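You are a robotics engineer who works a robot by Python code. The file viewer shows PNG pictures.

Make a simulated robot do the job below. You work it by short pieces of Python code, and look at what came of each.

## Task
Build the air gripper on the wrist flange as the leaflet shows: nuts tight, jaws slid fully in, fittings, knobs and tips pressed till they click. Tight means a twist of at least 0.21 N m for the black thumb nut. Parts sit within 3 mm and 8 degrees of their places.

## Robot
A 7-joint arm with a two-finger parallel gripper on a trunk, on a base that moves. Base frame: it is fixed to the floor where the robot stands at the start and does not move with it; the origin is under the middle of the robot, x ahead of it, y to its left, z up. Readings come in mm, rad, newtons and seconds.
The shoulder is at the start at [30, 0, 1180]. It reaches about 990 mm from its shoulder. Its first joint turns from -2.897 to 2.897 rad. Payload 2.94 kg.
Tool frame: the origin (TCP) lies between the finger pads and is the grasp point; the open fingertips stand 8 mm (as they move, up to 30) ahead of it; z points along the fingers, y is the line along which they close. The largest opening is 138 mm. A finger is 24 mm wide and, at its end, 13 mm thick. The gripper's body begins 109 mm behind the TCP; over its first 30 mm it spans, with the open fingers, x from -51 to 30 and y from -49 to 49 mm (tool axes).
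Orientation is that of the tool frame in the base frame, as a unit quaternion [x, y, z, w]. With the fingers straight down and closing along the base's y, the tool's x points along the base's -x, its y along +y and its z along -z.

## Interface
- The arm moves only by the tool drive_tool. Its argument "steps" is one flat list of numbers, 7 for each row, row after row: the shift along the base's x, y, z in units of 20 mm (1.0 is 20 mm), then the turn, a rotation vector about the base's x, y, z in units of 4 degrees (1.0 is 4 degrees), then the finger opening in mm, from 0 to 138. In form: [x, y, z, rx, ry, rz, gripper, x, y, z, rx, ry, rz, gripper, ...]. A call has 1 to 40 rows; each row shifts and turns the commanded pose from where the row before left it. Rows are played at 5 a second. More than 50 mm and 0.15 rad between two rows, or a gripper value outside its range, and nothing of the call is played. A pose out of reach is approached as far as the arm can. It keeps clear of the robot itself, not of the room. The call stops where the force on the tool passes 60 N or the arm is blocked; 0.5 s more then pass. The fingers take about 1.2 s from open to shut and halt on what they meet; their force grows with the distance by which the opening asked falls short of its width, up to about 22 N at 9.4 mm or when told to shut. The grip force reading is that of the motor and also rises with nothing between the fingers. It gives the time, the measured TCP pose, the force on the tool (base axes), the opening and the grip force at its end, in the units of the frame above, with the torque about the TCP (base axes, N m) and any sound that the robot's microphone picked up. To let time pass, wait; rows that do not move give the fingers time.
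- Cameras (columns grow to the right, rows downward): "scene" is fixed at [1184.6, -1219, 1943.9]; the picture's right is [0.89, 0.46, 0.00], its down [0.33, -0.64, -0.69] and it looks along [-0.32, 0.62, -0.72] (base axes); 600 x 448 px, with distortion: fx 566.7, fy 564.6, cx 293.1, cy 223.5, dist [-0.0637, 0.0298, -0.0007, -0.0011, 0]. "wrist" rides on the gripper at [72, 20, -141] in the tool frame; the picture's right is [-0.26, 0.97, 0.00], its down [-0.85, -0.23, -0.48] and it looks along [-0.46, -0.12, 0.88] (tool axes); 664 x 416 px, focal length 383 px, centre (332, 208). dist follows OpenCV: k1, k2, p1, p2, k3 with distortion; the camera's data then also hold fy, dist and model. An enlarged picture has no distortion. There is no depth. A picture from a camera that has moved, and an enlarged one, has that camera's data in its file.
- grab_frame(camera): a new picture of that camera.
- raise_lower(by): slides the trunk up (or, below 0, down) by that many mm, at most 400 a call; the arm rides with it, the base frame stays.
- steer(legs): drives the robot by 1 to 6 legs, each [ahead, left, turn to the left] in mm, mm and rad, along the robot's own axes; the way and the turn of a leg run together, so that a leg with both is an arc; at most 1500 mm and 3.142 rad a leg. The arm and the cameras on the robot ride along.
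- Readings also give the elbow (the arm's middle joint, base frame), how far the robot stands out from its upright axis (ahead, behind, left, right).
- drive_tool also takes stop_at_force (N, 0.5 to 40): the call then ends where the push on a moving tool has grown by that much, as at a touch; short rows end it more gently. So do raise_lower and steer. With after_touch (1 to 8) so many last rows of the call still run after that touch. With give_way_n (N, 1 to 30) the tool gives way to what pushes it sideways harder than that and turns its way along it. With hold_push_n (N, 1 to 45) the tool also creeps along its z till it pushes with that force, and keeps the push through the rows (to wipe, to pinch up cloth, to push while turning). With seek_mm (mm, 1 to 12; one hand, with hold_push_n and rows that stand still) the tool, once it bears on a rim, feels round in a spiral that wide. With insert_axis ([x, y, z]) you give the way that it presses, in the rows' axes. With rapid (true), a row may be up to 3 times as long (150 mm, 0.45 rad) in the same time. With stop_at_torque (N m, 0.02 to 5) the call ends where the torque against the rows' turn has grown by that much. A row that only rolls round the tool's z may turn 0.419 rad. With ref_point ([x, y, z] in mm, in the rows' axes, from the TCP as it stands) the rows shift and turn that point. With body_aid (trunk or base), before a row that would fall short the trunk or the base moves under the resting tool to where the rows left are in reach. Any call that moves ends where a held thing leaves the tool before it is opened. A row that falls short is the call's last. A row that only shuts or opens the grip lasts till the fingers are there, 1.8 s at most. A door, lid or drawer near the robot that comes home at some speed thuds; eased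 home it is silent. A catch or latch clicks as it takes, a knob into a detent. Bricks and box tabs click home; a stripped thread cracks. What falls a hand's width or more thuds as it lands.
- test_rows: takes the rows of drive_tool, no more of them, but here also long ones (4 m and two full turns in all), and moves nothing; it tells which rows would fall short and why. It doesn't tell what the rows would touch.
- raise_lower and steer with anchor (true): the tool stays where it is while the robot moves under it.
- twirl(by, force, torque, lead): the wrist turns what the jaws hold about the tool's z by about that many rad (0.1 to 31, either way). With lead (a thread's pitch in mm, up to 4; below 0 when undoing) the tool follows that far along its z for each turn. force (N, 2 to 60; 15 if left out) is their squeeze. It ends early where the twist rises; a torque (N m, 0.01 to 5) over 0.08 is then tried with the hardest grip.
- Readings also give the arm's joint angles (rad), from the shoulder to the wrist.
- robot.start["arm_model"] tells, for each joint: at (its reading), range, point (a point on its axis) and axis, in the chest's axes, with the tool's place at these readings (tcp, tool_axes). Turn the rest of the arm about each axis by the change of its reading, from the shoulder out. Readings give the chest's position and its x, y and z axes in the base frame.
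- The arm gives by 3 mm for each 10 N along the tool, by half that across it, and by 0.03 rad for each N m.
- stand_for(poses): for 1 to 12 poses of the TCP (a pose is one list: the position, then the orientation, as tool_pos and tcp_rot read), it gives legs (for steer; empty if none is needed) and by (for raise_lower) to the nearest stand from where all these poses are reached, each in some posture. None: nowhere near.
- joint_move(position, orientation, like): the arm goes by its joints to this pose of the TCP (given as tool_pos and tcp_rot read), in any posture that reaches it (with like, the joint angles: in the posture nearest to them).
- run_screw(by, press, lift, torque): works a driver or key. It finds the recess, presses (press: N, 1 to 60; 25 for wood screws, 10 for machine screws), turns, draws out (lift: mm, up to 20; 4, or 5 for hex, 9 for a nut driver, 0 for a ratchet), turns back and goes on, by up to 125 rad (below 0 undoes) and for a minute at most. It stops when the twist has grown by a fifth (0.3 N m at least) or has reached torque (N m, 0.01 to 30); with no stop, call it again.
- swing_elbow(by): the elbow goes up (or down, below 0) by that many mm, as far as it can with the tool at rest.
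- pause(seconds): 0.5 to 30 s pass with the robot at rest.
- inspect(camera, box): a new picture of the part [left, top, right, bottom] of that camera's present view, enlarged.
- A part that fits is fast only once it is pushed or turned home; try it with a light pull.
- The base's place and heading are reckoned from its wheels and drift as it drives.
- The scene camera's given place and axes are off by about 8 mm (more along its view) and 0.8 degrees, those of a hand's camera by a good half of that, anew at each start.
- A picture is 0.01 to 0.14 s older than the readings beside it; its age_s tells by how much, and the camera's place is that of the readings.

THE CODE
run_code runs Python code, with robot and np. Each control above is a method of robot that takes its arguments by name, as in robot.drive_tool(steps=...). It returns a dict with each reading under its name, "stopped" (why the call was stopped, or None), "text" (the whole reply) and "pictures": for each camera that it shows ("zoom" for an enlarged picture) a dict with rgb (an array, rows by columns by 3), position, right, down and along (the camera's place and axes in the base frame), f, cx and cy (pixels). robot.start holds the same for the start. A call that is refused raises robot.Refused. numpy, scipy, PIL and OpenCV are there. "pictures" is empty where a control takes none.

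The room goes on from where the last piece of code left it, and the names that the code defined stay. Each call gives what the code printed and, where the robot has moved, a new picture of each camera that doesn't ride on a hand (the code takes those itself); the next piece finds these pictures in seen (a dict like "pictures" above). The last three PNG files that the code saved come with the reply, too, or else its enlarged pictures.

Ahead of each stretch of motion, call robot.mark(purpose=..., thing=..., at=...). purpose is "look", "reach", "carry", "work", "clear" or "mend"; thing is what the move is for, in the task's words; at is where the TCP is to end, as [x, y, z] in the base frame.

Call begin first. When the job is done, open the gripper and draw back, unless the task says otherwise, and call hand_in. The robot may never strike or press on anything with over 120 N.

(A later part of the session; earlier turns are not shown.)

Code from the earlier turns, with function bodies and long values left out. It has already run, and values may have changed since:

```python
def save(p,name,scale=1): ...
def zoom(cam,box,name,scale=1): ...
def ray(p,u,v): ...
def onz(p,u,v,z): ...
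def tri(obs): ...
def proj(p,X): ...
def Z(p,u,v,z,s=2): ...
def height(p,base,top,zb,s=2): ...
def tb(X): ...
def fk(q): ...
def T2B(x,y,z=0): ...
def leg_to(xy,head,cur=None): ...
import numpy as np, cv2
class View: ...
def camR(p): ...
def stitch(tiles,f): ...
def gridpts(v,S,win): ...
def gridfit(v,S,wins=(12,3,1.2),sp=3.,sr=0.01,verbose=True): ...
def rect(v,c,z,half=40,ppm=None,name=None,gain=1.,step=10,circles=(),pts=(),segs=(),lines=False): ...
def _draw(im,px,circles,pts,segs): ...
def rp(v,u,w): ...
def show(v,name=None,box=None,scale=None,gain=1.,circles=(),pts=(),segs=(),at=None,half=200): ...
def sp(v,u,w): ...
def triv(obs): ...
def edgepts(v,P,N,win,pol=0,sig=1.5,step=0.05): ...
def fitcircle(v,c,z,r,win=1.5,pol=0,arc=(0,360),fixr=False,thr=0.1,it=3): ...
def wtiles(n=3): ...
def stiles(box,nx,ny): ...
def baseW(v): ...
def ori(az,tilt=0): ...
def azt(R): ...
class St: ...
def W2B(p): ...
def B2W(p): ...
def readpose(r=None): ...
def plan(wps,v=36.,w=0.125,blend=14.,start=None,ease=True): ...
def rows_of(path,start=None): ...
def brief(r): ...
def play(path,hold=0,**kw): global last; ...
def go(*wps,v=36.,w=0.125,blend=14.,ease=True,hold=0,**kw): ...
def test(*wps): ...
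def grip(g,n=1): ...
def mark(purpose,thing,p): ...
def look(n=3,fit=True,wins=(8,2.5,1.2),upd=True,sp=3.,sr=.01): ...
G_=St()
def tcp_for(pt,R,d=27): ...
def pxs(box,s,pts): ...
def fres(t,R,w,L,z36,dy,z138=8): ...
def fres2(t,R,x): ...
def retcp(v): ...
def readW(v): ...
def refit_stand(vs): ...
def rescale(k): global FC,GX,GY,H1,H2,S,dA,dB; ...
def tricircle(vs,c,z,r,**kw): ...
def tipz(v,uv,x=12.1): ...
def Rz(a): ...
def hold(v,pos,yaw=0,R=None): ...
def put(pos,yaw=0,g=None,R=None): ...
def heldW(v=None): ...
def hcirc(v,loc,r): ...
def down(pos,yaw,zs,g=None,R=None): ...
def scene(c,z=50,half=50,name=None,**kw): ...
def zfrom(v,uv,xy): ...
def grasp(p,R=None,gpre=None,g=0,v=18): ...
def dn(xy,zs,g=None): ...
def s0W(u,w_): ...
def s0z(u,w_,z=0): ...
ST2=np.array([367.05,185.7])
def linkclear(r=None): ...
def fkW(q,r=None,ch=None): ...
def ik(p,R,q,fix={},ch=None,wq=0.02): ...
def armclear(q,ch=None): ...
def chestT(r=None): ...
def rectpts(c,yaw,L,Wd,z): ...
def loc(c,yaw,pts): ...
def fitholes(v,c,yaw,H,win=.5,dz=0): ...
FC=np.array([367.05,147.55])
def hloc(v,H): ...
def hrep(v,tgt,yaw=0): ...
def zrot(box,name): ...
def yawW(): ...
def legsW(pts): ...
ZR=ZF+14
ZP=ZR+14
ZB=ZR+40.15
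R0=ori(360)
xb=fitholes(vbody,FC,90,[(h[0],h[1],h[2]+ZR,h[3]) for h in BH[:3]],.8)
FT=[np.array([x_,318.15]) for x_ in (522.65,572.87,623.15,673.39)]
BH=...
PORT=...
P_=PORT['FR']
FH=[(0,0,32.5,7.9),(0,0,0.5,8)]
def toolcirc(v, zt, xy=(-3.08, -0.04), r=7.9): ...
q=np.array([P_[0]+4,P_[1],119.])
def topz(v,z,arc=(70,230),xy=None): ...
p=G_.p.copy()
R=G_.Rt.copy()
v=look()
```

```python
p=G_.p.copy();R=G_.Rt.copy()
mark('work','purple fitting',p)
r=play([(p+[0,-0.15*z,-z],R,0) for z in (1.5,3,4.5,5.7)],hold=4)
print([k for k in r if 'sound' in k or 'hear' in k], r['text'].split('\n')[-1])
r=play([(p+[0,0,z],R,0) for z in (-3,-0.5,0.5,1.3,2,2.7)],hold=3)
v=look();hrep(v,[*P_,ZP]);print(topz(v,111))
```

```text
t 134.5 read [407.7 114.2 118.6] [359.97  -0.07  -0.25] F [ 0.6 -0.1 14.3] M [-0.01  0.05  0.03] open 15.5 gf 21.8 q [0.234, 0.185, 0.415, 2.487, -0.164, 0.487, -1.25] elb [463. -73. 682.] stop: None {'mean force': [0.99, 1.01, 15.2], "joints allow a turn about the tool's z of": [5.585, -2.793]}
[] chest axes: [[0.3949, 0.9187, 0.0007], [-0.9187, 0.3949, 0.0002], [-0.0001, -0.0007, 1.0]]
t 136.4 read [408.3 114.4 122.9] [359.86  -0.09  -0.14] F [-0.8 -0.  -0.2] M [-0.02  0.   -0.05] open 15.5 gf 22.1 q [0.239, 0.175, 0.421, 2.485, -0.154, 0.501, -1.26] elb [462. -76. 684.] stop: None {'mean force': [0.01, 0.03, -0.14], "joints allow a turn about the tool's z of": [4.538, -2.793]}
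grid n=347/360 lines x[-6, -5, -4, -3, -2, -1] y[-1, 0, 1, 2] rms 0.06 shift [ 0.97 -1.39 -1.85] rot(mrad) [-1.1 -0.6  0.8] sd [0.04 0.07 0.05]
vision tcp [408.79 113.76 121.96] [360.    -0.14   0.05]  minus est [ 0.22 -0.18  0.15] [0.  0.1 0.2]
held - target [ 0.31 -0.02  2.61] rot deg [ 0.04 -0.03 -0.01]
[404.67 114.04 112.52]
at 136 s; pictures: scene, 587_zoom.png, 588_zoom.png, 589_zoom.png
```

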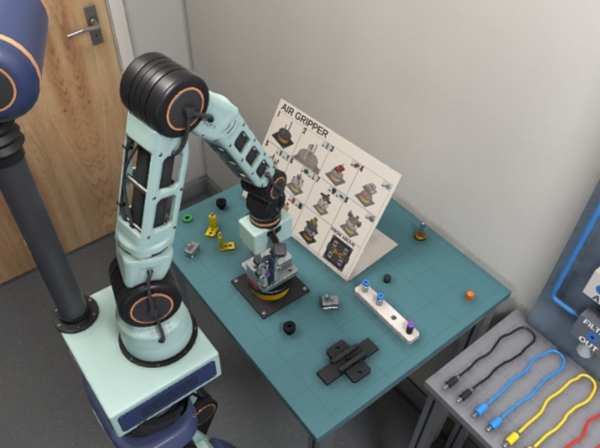

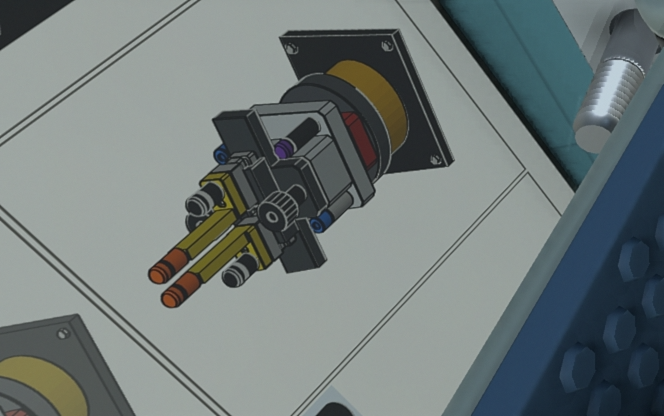

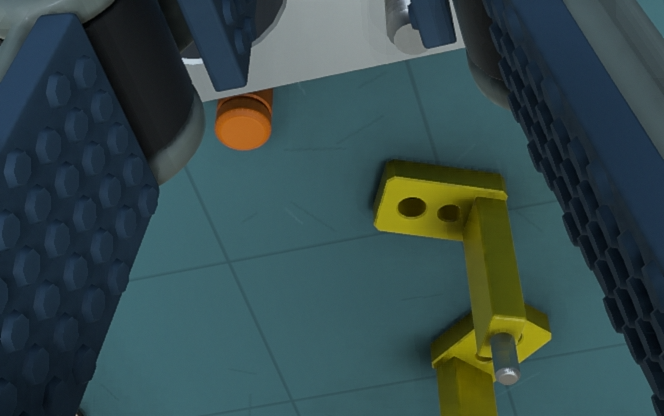

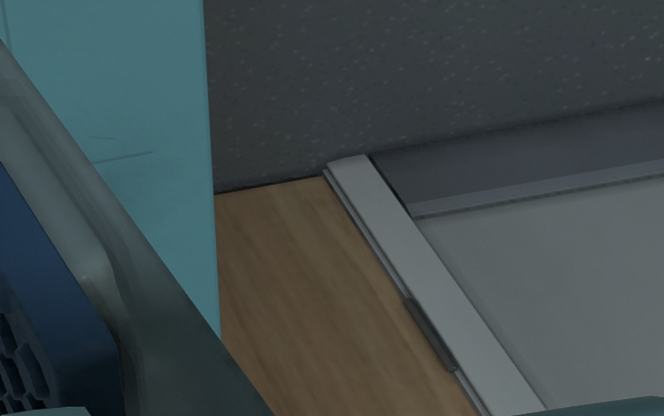

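```python
p=G_.p.copy();R=G_.Rt.copy()
mark('carry','purple part',p+[0,0,-3])
FT2=[f.copy() for f in FT];ZK=16.
pg=np.array([*(FT[1]+[5,0]),ZK+41])
play([(p+[-0.2,0,z],R,0) for z in (-1.5,-3,-4)]+[(p+[-0.2,0,-3.5],R,25)])
mark('reach','blue fitting',pg)
go((p+[1,0,28],R,26),([440,135,165],R0,30),([560,290,120],R0,30),(pg+[0,0,55],R0,30),(pg+[0,0,30],R0,30),blend=14,hold=1)
v=look()
show(v,'a.png',at=[*FT[1],40],half=330,circles=[(*f,47.4,8) for f in FT[:2]]+[(*f,ZK,8) for f in FT],gain=1.2)
print(fitcircle(v,FT[1],47.4,8,win=.8))
sv=scene(FC+[20,-15],90,55,'s.png',circles=[np.r_[l[:2],l[2]+ZR,l[3]] for l in loc(xb,xb[2],BH)],gain=1.2)
```

```text
t 137.5 read [409.1 114.2 118.4] [359.75  -0.11  -0.02] F [-0.8 -0.4 -0.5] M [-0.01 -0.02  0.  ] open 24.8 gf 0.0 q [0.234, 0.188, 0.414, 2.485, -0.166, 0.489, -1.248] elb [464. -70. 678.] stop: None {"joints allow a turn about the tool's z of": [5.585, -2.793]}
t 140.6 read [576.6 317.2  86.6] [ 0.11 -0.    0.  ] F [-0.7  0.6  0.3] M [-0.01 -0.01  0.03] open 29.6 gf 0.0 q [0.436, 0.672, 0.248, 1.766, -0.23, 0.731, -1.641] elb [553.  63. 597.] stop: None {"joints allow a turn about the tool's z of": [5.585, -1.92]}
grid n=487/497 lines x[-3, -2, -1, 0, 1] y[0, 1, 2, 3, 4, 5, 6] rms 0.05 shift [0.58 0.23 0.4 ] rot(mrad) [-1.8  0.9  0.1] sd [0.04 0.04 0.03]
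vision tcp [578.35 318.03  86.55] [ 0.14 -0.02  0.05]  minus est [ 0.48 -0.12 -0.45] [-0.9 -0.3  2.4]
(array([572.81788883, 318.23640937,  47.4       ,   7.95779817]), 116, 120)
at 141 s; pictures: scene, a.png, s.png
```

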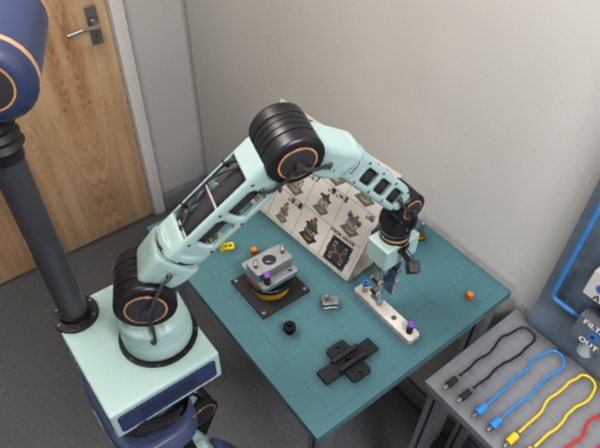

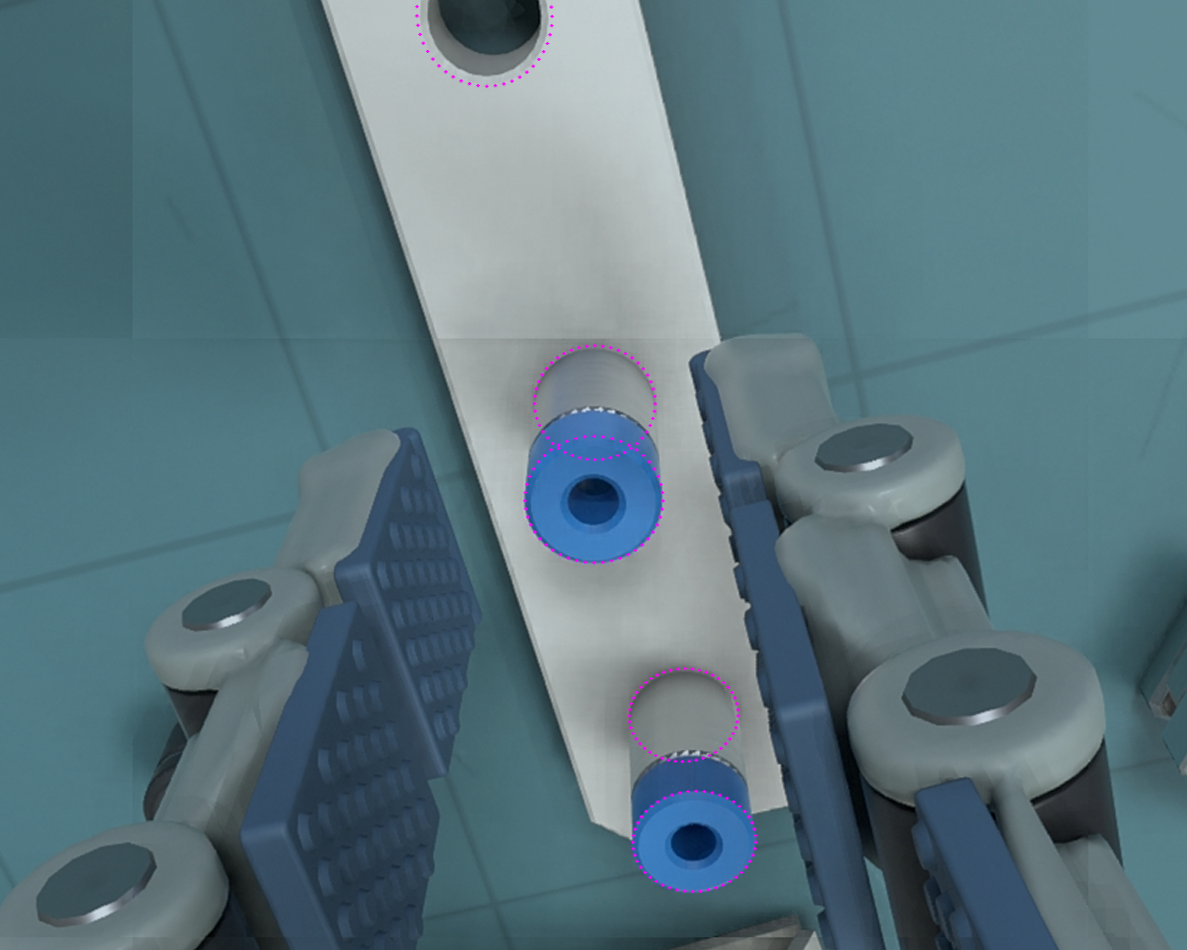

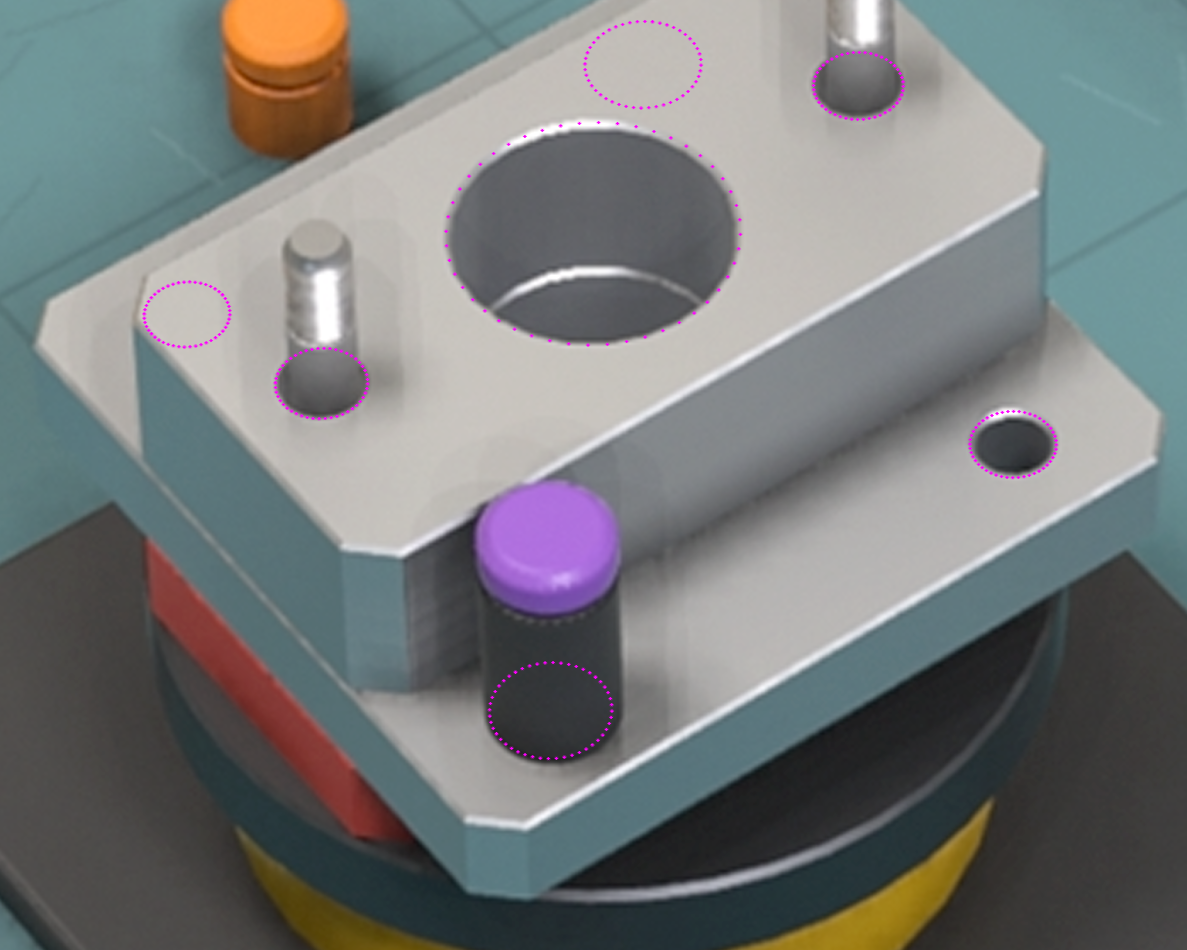

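```python
def pickfit(i,side=1):
    grasp(np.array([*(FT[i]+[4.5*side,0]),ZK+41]),gpre=26)
    v=look();o=fitcircle(v,FT[i],47.45,7.95,win=1,arc=(90,300),fixr=True);print(o)
    hold(v,[FT[i][0]*.5+o[0][0]*.5,o[0][1],ZK]);G_.hp[1]=-0.05
    return v
vg=pickfit(1)
P_=np.array([404.25,180.15])
mark('carry','blue fitting',put([*P_,ZP])[0])
go(put([*FT[1],ZK+30]),put([555,300,95]),put([440,195,135]),put([*(P_+[2,0]),128]),put([*P_,ZP+15]),blend=14,hold=2)
v=look();hrep(v,[*P_,ZP])
FH=[(0,0,31.5,7.95),(0,0,0.5,8)]
show(v,'a.png',at=heldW(v)[0],half=200,circles=hloc(v,FH)+[(*P_,ZP,5)],gain=1.3)
sv=scene(P_,95,35,'s.png',circles=hloc(v,FH+[(0,0,-10,4)])+[(*P_,ZP,5)],gain=1.2)
```

```text
t 142.5 read [576.2 318.7  56.3] [ 0.11 -0.    0.  ] F [ 0.6  0.2 -0.7] M [ 0.04 -0.01  0.01] open 16.1 gf 21.9 q [0.422, 0.728, 0.232, 1.766, -0.248, 0.675, -1.625] elb [553.  75. 583.] stop: None {'mean force': [-0.02, -0.05, -0.15], "joints allow a turn about the tool's z of": [5.585, -1.92]}
grid n=385/397 lines x[-3, -2, -1, 0, 1] y[1, 2, 3, 4, 5, 6] rms 0.05 shift [-0.62  0.05 -2.12] rot(mrad) [-1.5 -2.2  1.2] sd [0.05 0.04 0.03]
vision tcp [576.98 318.8   57.59] [ 0.13 -0.04  0.08]  minus est [-0.39  0.65  0.59] [-0.5 -0.4 -0.2]
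(array([572.81713364, 319.0020741 ,  47.45      ,   7.95      ]), 40, 70)
held at [-4.17 -0.27 41.59]
t 145.6 read [406.3 179.4 134.6] [ 0.11 -0.    0.  ] F [-0.  -0.2  0.2] M [-0.01 -0.01  0.  ] open 16.1 gf 21.5 q [0.215, 0.278, 0.382, 2.274, -0.18, 0.614, -1.272] elb [468. -40. 673.] stop: None {'mean force': [0.05, -0.03, -0.49], "joints allow a turn about the tool's z of": [5.411, -2.618]}
grid n=400/421 lines x[-7, -6, -5, -4, -3, -2, -1] y[-1, 0, 1, 2, 3] rms 0.06 shift [-0.05 -1.44 -0.67] rot(mrad) [-1.5 -0.2  0.7] sd [0.04 0.06 0.03]
vision tcp [407.56 179.99 134.49] [ 0.13 -0.01  0.05]  minus est [-0.83 -0.17 -0.2 ] [0.5 0.5 0.1]
held - target [-0.86 -0.16 14.8 ] rot deg [0.03 0.03 0.01]
at 146 s; pictures: scene, a.png, s.png
```

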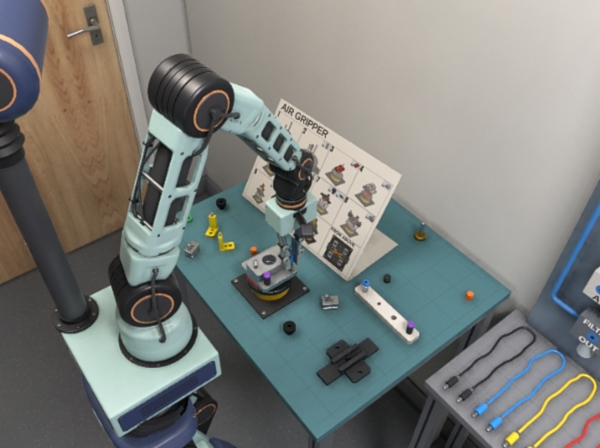

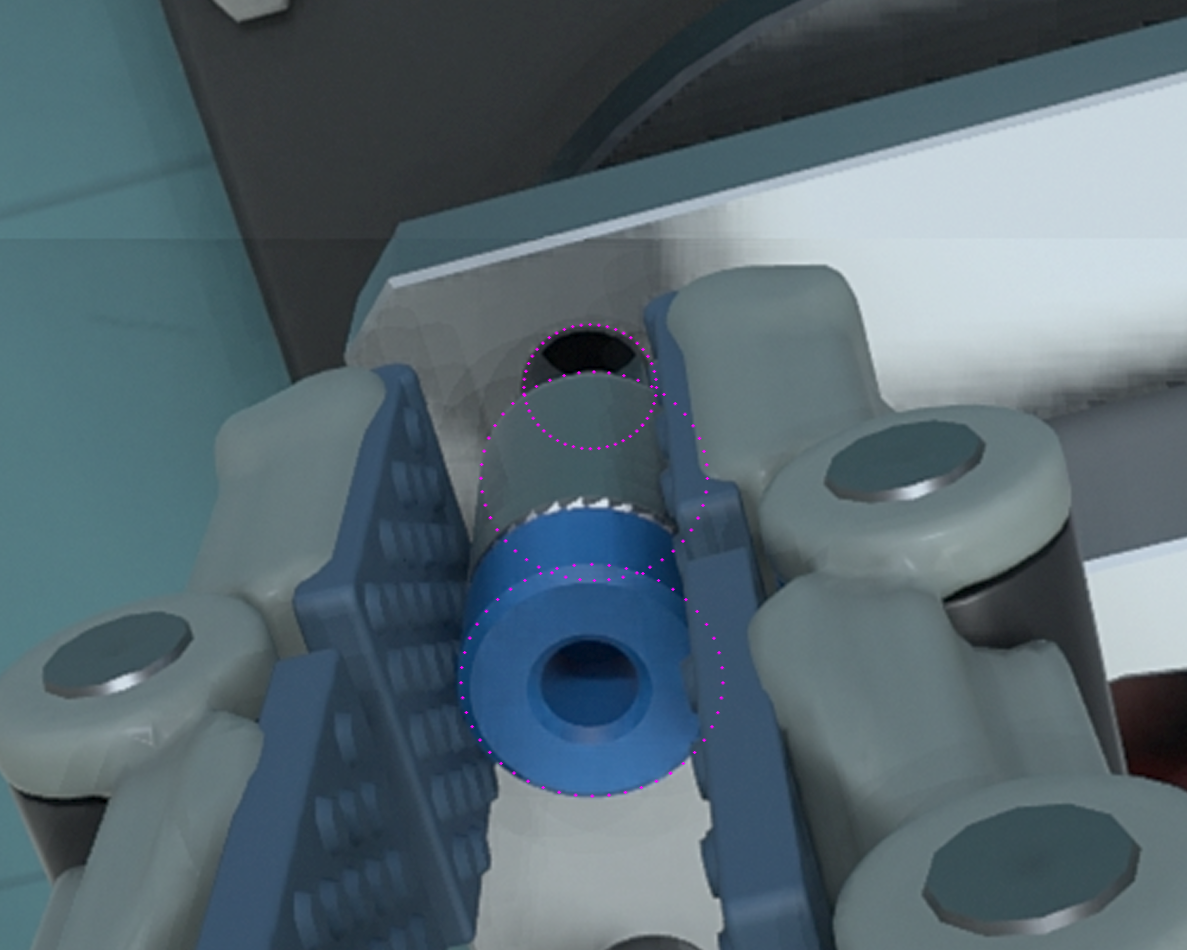

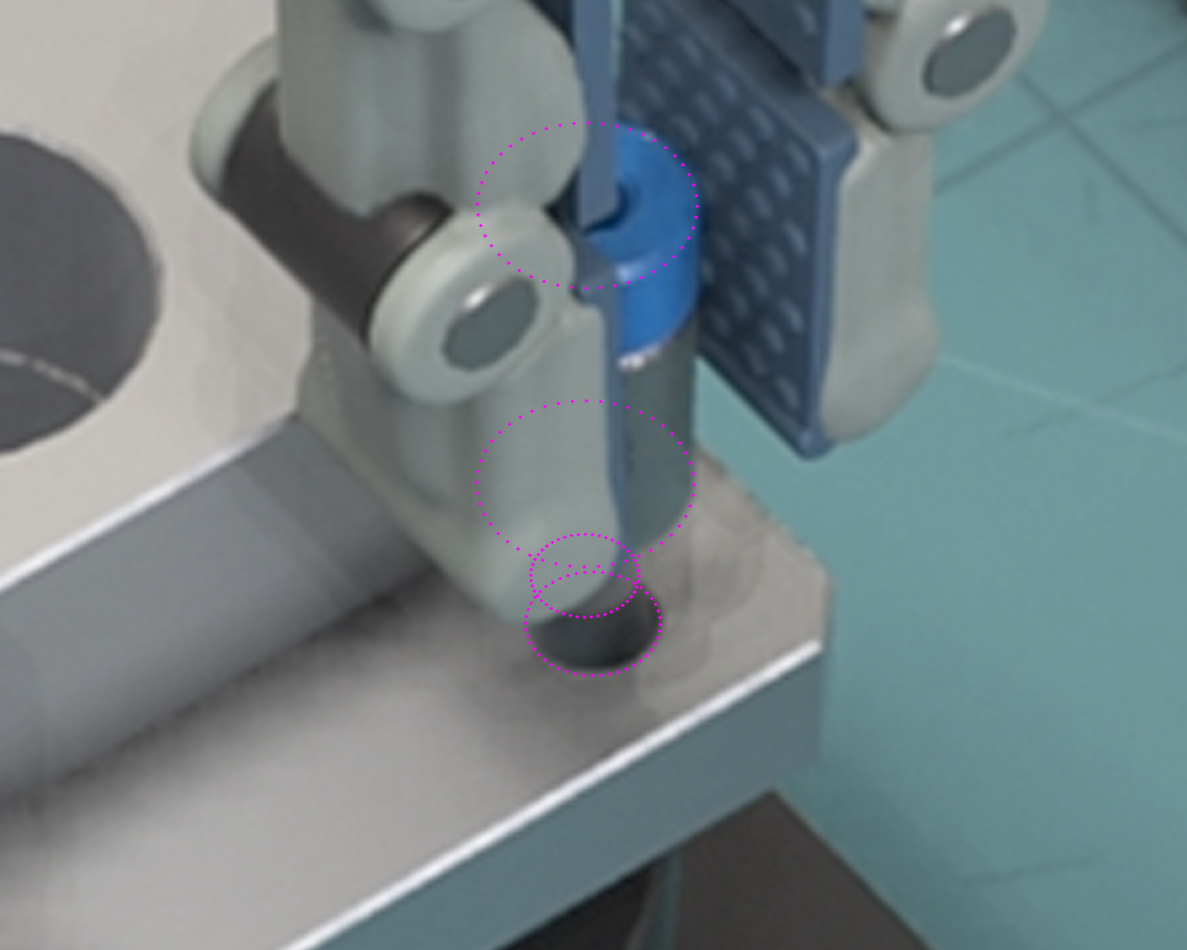

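```python
r=play(dn(P_+[-0.2,0],ZP+np.array([13,11.3,10,8.5,6.5,4.5,3,1.5,0,-1.5])),stop_at_force=5)
v=look();hrep(v,[*P_,ZP])
show(v,'a.png',at=heldW(v)[0],half=200,circles=hloc(v,FH)+[(*P_,ZP,5)],gain=1.3)
```

```text
t 148.4 read [407.8 181.2 119.7] [ 0.11 -0.    0.  ] F [0.3 0.2 0.6] M [ 0.05  0.02 -0.02] open 16.1 gf 21.6 q [0.202, 0.314, 0.367, 2.283, -0.206, 0.571, -1.251] elb [467. -30. 668.] stop: stopped in row 10: the force on the tool changed by as much as was asked; the commanded pose now lies on the row's line, as far along as the tool got {"joints allow a turn about the tool's z of": [5.411, -2.618], 'heard': 'snap', 'stopped in row 10': "the force on the tool changed by as much as was asked; the commanded pose now lies on the row's line, as far along as the tool got"}
grid n=355/385 lines x[-6, -5, -4, -3, -2, -1] y[-1, 0, 1, 2, 3] rms 0.05 shift [-0.05 -0.59 -0.91] rot(mrad) [-1.9  1.2 -0.5] sd [0.04 0.06 0.04]
vision tcp [408.55 180.08 119.97] [0.13 0.   0.01]  minus est [ 0.78 -1.12  0.28] [-0.2  0.   0.5]
held - target [ 0.13 -0.04  0.28] rot deg [0.07 0.04 0.  ]
at 148 s; pictures: scene, a.png
```

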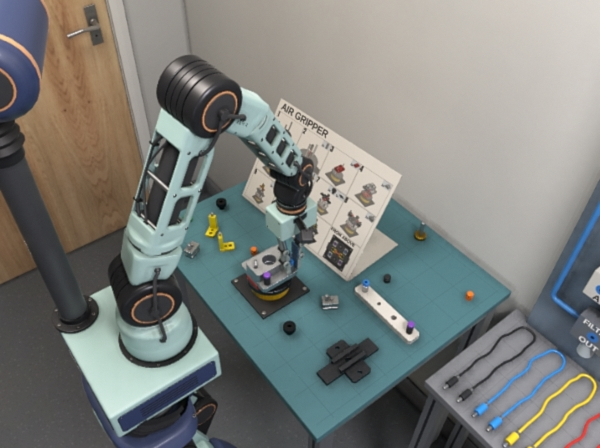

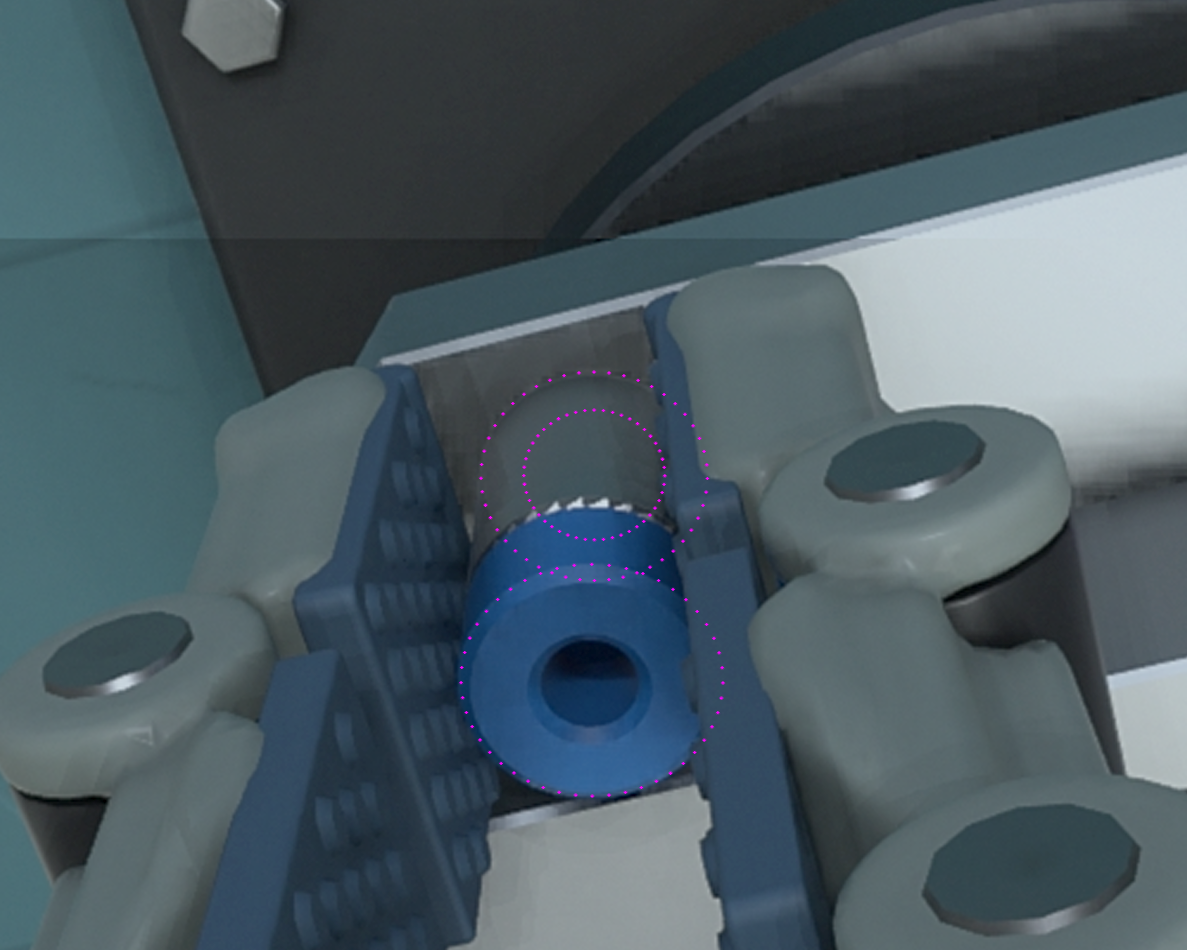

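```python
p=G_.p.copy();R=G_.Rt.copy()
mark('work','blue fitting',p)
r=play([(p+[0,0,z],R,0) for z in (0.8,1.6,2.2)],hold=3)
v=look();hrep(v,[*P_,ZP]);print(fitcircle(v,ST2,ZB,5.27,win=1),fitcircle(v,FC,ZB,17.05,win=1))
show(v,'a.png',at=heldW(v)[0],half=300,circles=hloc(v,FH),segs=[rectpts(xb,90,100,98,ZP-.7)],gain=1.3)
```

```text
t 149.7 read [407.7 180.4 121.5] [ 0.11 -0.2  -0.16] F [-0.9 -0.9 -4.1] M [ 0.05 -0.11  0.  ] open 16.1 gf 22.2 q [0.199, 0.312, 0.365, 2.283, -0.209, 0.574, -1.246] elb [471. -33. 673.] stop: None {'mean force': [-0.49, -0.6, -4.54], "joints allow a turn about the tool's z of": [5.411, -2.618]}
grid n=360/388 lines x[-6, -5, -4, -3, -2, -1] y[-1, 0, 1, 2, 3] rms 0.07 shift [ 0.2  -0.81  0.5 ] rot(mrad) [-0.1 -1.5  0.2] sd [0.04 0.06 0.04]
vision tcp [408.5  180.02 120.65] [ 0.13 -0.18  0.04]  minus est [-0.05 -0.07 -1.52] [-0.4 -3.2 -0. ]
held - target [ 0.22 -0.12  0.95] rot deg [ 0.04 -0.14  0.  ]
(array([366.72525577, 185.28351223, 104.25      ,   5.25263941]), 93, 120) (array([367.40754798, 147.24491187, 104.25      ,  16.68873407]), 49, 120)
at 150 s; pictures: scene, a.png
```

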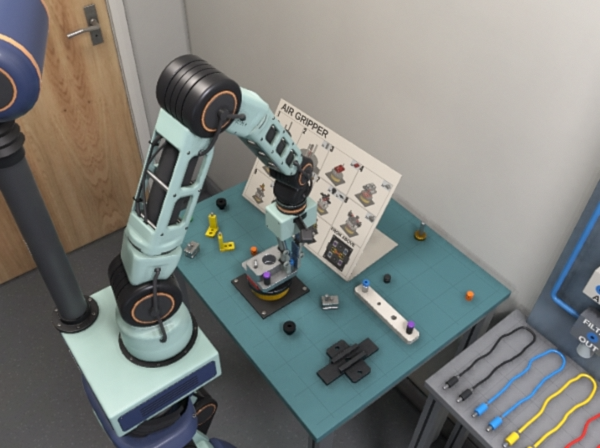

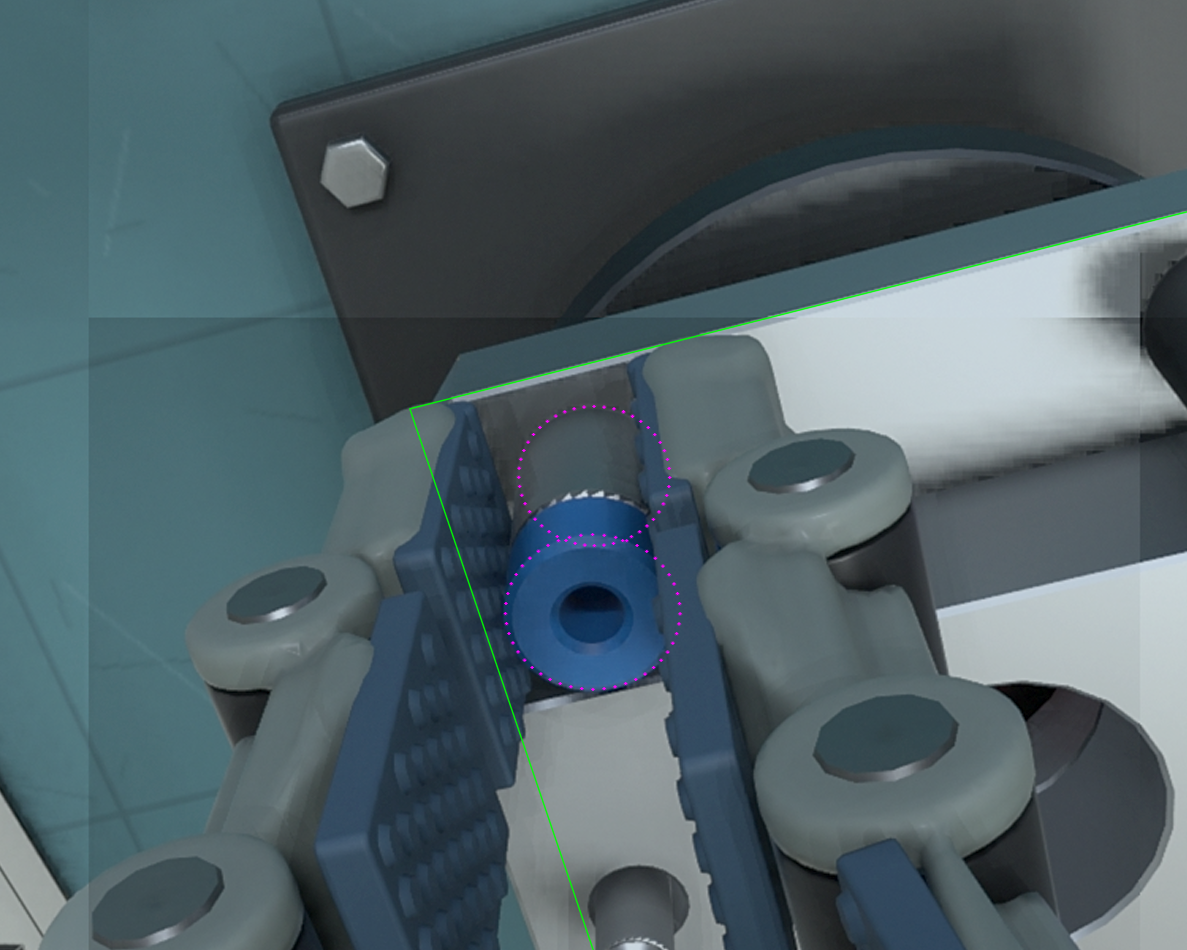

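```python
p=G_.p.copy();R=G_.Rt.copy()
pg=np.array([*(FT[0]+[-4.5,0]),ZK+41])
play([(p+[0,0,z],R,0) for z in (-1.5,-2.8)]+[(p+[0,0,-2.8],R,25)])
G_.p=np.array([408.5,180.0,119.6])
mark('reach','blue fitting',pg)
go((G_.p+[1,0,28],R,26),([440,205,160],R0,30),([510,300,120],R0,30),(pg+[0,0,55],R0,30),(pg+[0,0,30],R0,30),blend=14,hold=1)
v=look()
show(v,'a.png',at=[*FT[0],40],half=330,circles=[(*f,47.4,8) for f in FT[:1]]+[(*f,ZK,8) for f in FT],gain=1.2)
o=fitcircle(v,FT[0],47.4,8,win=.8);print(o);FT[0]=o[0][:2]
sv=scene(FC,90,65,'s.png',circles=[np.r_[l[:2],l[2]+ZR,l[3]] for l in loc(xb,xb[2],BH)],gain=1.2)
xs_=fitholes(sv,xb,90,[(h[0],h[1],h[2]+ZR,h[3]) for h in BH[:3]],.8)
```

```text
t 150.6 read [408.2 178.4 119.1] [ 0.11  0.14 -0.09] F [0.1 0.6 1. ] M [ 0.02 -0.   -0.01] open 24.8 gf 0.0 q [0.202, 0.316, 0.367, 2.285, -0.206, 0.569, -1.25] elb [469. -30. 669.] stop: None {"joints allow a turn about the tool's z of": [5.411, -2.618]}
t 153.1 read [518.9 318.8  85.6] [359.75   0.14  -0.09] F [-0.  -0.2  0.2] M [ 0.01 -0.03  0.01] open 30.1 gf 0.0 q [0.346, 0.653, 0.276, 1.808, -0.255, 0.712, -1.497] elb [527.  63. 601.] stop: None {"joints allow a turn about the tool's z of": [5.585, -2.094]}
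grid n=430/442 lines x[-4, -3, -2, -1, 0] y[0, 1, 2, 3, 4, 5, 6] rms 0.05 shift [0.41 0.2  0.08] rot(mrad) [-1.2 -0.6  2.3] sd [0.03 0.03 0.03]
vision tcp [519.22 318.43  86.21] [359.81   0.03   0.  ]  minus est [ 1.07  0.28 -0.79] [-0.   0.5 -3.4]
(array([522.6165067 , 318.23878347,  47.4       ,   7.96555406]), 115, 120)
3 [366.96 147.38  90.04] 0.08
at 153 s; pictures: scene, a.png, s.png
```

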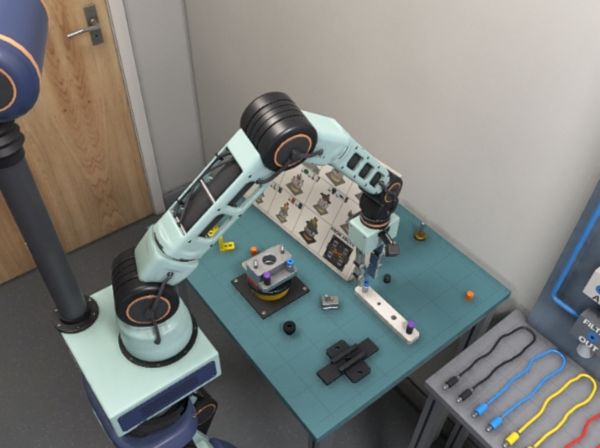

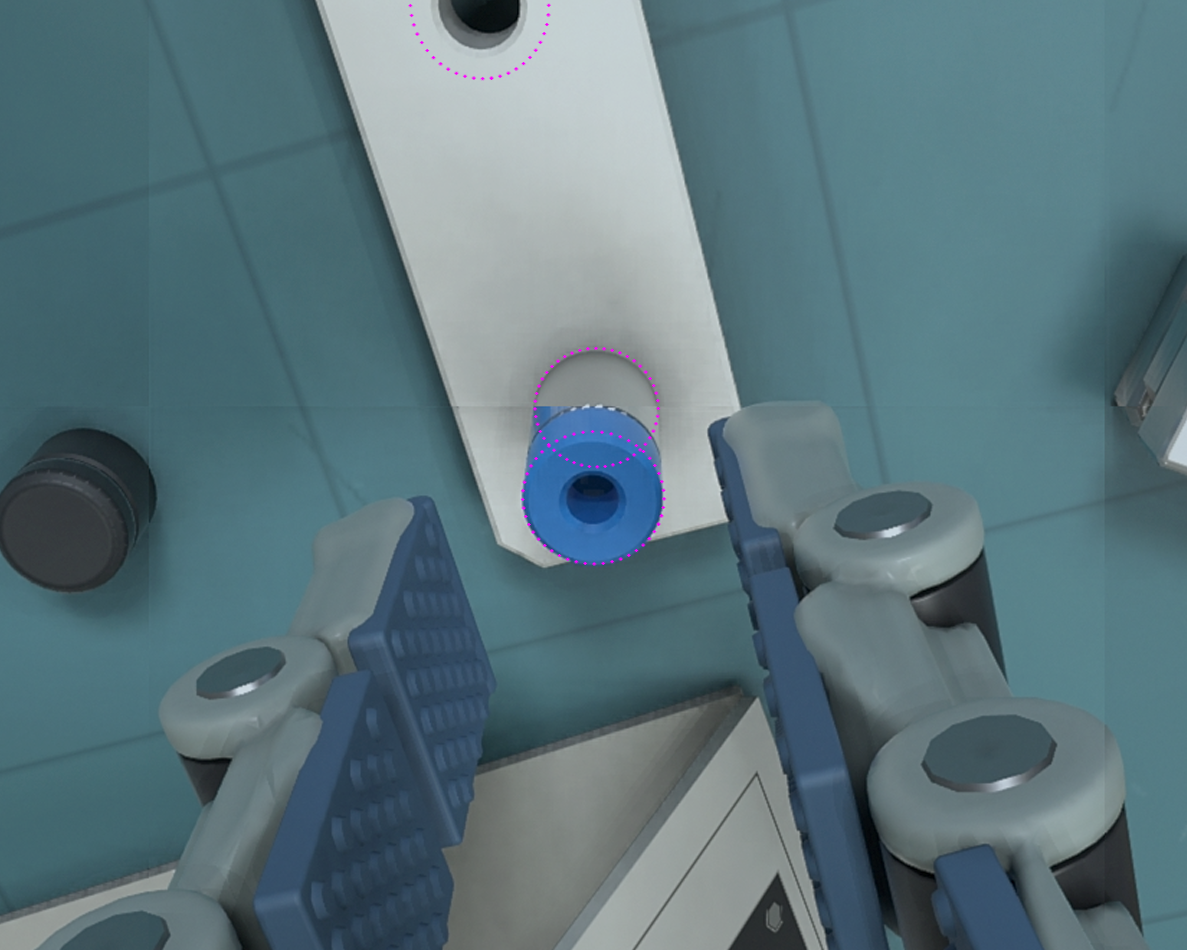

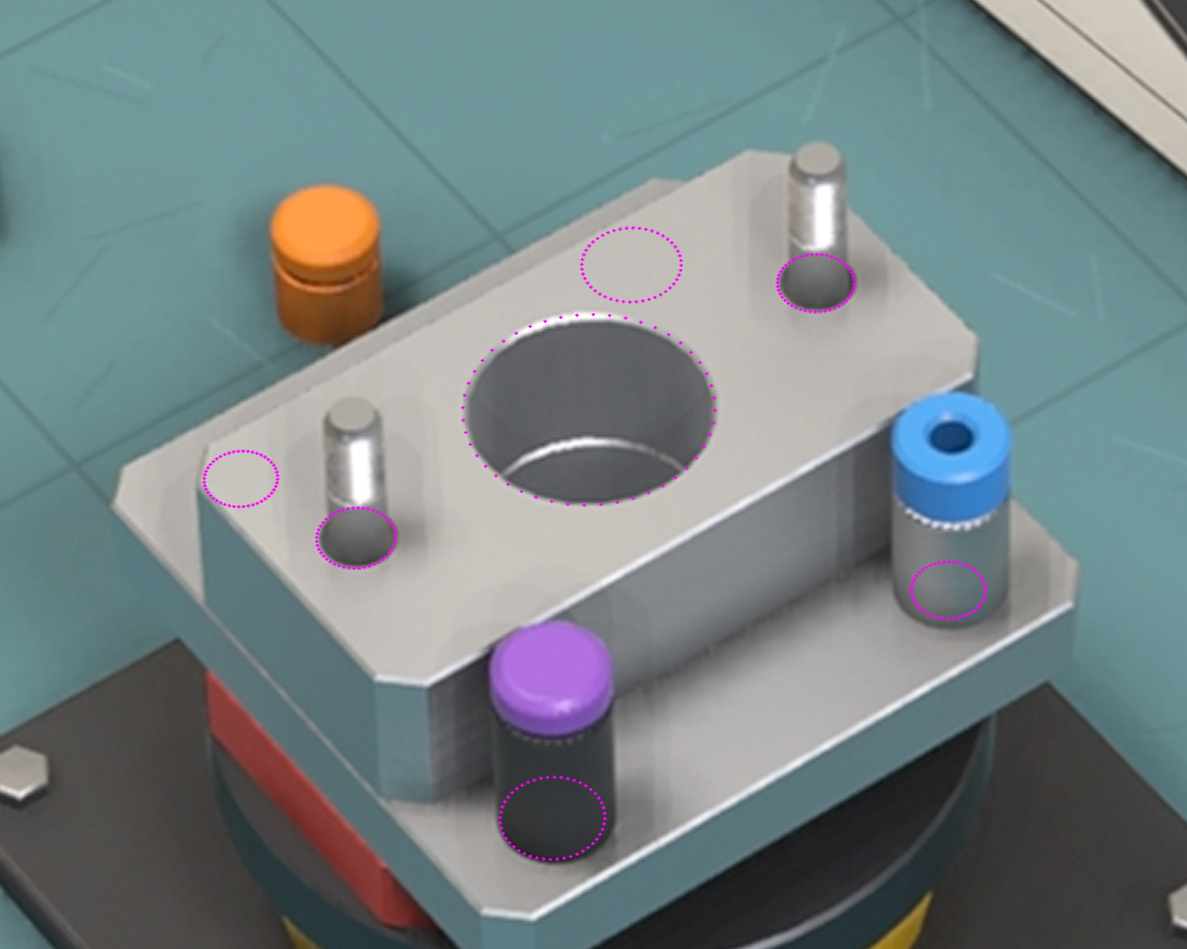

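```python
vg=pickfit(0,-1)
P_=np.array([329.85,114.2])
mark('carry','blue fitting',put([*P_,ZP])[0])
go(put([*FT[0],ZK+30]),put([505,275,125]),put([420,170,162]),put([*(P_+[-2,0]),158]),put([*(P_+[-2,0]),125]),put([*P_,ZP+15]),blend=14,hold=2)
v=look();hrep(v,[*P_,ZP])
show(v,'a.png',at=heldW(v)[0],half=300,circles=hloc(v,FH)+[(*P_,ZP,5)],gain=1.3)
xw=fitholes(v,xb,90,[(h[0],h[1],h[2]+ZR,h[3]) for h in BH[:3]],.8)
```

```text
t 154.9 read [517.2 318.   57.7] [359.75   0.11   0.02] F [-0.9 -0.1 -0.3] M [-0.03  0.03  0.02] open 16.0 gf 22.5 q [0.328, 0.71, 0.257, 1.812, -0.274, 0.653, -1.478] elb [526.  77. 586.] stop: None {'mean force': [-0.07, -0.14, 0.2], "joints allow a turn about the tool's z of": [5.585, -2.094]}
grid n=346/360 lines x[-4, -3, -2, -1, 0] y[1, 2, 3, 4, 5, 6] rms 0.05 shift [-0.12 -0.15 -1.27] rot(mrad) [-2.3 -1.2  0.8] sd [0.03 0.03 0.04]
vision tcp [518.08 318.24  56.95] [359.8    0.03   0.01]  minus est [-0.04 -0.   -0.05] [-0.2 -0.  -0.2]
(array([522.82436772, 318.10177567,  47.45      ,   7.95      ]), 40, 70)
held at [ 4.67  0.11 40.95]
t 158.6 read [321.7 114.2 133.2] [359.75   0.22   0.05] F [ 0.3 -0.1  0. ] M [0.01 0.02 0.  ] open 16.0 gf 22.5 q [0.08, 0.202, 0.541, 2.403, -0.185, 0.571, -0.958] elb [445. -64. 683.] stop: None {'mean force': [-0.06, 0.2, -0.05], "joints allow a turn about the tool's z of": [4.189, -2.967]}
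grid n=318/330 lines x[-7, -6, -5, -4, -3, -2] y[-1, 0, 1, 2] rms 0.06 shift [ 0.81 -0.88  0.22] rot(mrad) [-2.1  0.2  1.1] sd [0.04 0.09 0.05]
vision tcp [322.92 112.83 134.31] [359.83   0.28   0.15]  minus est [-2.28 -1.35  0.26] [-2.3  4.4  0.5]
held - target [-2.46 -1.44 15.24] rot deg [-0.13  0.25  0.03]
3 [367.34 147.28  90.06] 0.21
at 159 s; pictures: scene, a.png
```

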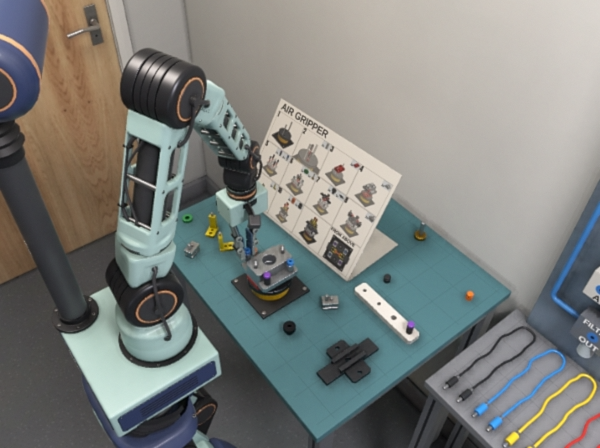

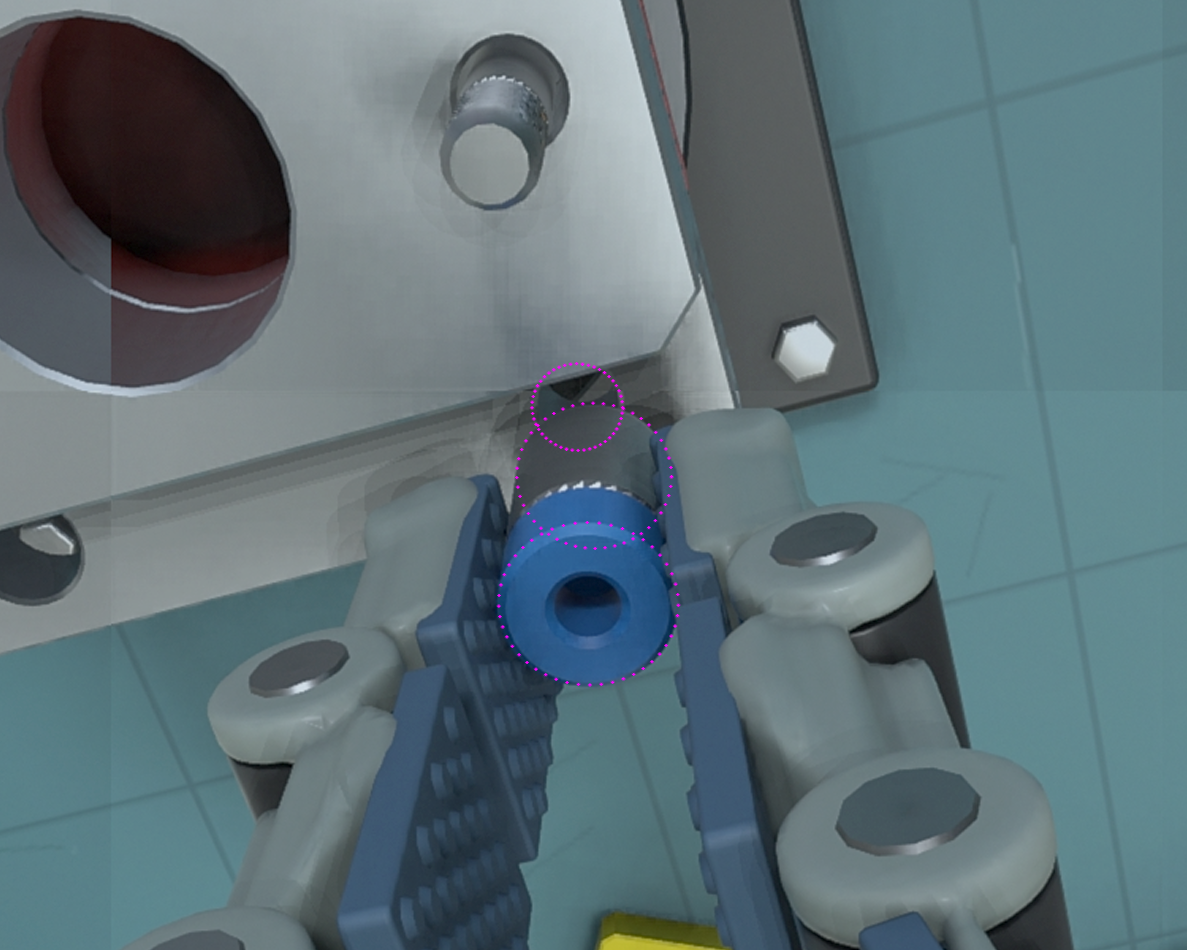

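```python
P_=np.array([330.05,114.15])
def trim(xy,z,gain=0.85,n=3,**kw):
    p=heldW()[0];t=p[:2]+(np.array(xy)-p[:2])*gain
    zs=p[2]+(z-p[2])*np.arange(1,n+1)/n
    return play(dn(t,zs),hold=1,**kw)
trim(P_,ZP+12,stop_at_force=5)
v=look();hrep(v,[*P_,ZP])
if np.linalg.norm(heldW()[0][:2]-P_)<1.2:
    t=heldW()[0][:2]*.25+P_*.75
    r=play(dn(t,ZP+np.array([11,10,8.5,6.5,4.5,3,1.5,0,-1.5,-3])),stop_at_force=7)
    v=look();hrep(v,[*P_,ZP])
show(v,'a.png',at=heldW(v)[0],half=300,circles=hloc(v,FH)+[(*P_,ZP,5)],gain=1.3)
```

```text
t 159.6 read [326.8 115.8 131.5] [359.75   0.31   0.18] F [-0.2  0.4 -1.1] M [ 0.04  0.02 -0.02] open 16.0 gf 21.7 q [0.084, 0.213, 0.534, 2.405, -0.194, 0.56, -0.962] elb [447. -65. 679.] stop: None {"joints allow a turn about the tool's z of": [5.236, -2.967]}
grid n=325/333 lines x[-7, -6, -5, -4, -3, -2] y[-1, 0, 1, 2] rms 0.06 shift [-0.76 -2.37 -0.74] rot(mrad) [-0.3  1.2  0.5] sd [0.04 0.09 0.05]
vision tcp [326.26 114.67 130.86] [359.82   0.3    0.19]  minus est [ 1.07  0.66 -0.21] [-0.7  0.4 -0.2]
held - target [ 0.66  0.42 11.79] rot deg [-0.18  0.27  0.02]
t 162.3 read [325.  114.1 119.1] [359.75   0.22   0.05] F [-0.8 -0.4 -0.3] M [ 0.05 -0.04  0.  ] open 16.0 gf 22.0 q [0.061, 0.244, 0.515, 2.414, -0.234, 0.524, -0.923] elb [441. -50. 678.] stop: stopped in row 10: the force on the tool changed by as much as was asked; the commanded pose now lies on the row's line, as far along as the tool got {"joints allow a turn about the tool's z of": [5.236, -2.967], 'heard': 'snap', 'stopped in row 10': "the force on the tool changed by as much as was asked; the commanded pose now lies on the row's line, as far along as the tool got"}
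grid n=304/315 lines x[-7, -6, -5, -4, -3, -2] y[-1, 0, 1, 2] rms 0.06 shift [ 0.12 -0.3  -0.49] rot(mrad) [-0.2 -0.   1.3] sd [0.04 0.09 0.05]
vision tcp [325.82 113.91 119.38] [359.81   0.26   0.12]  minus est [ 0.77 -0.22  0.29] [-1.3  0.6  1.1]
held - target [ 0.25 -0.29  0.32] rot deg [-0.11  0.23  0.01]
at 162 s; pictures: scene, a.png
```

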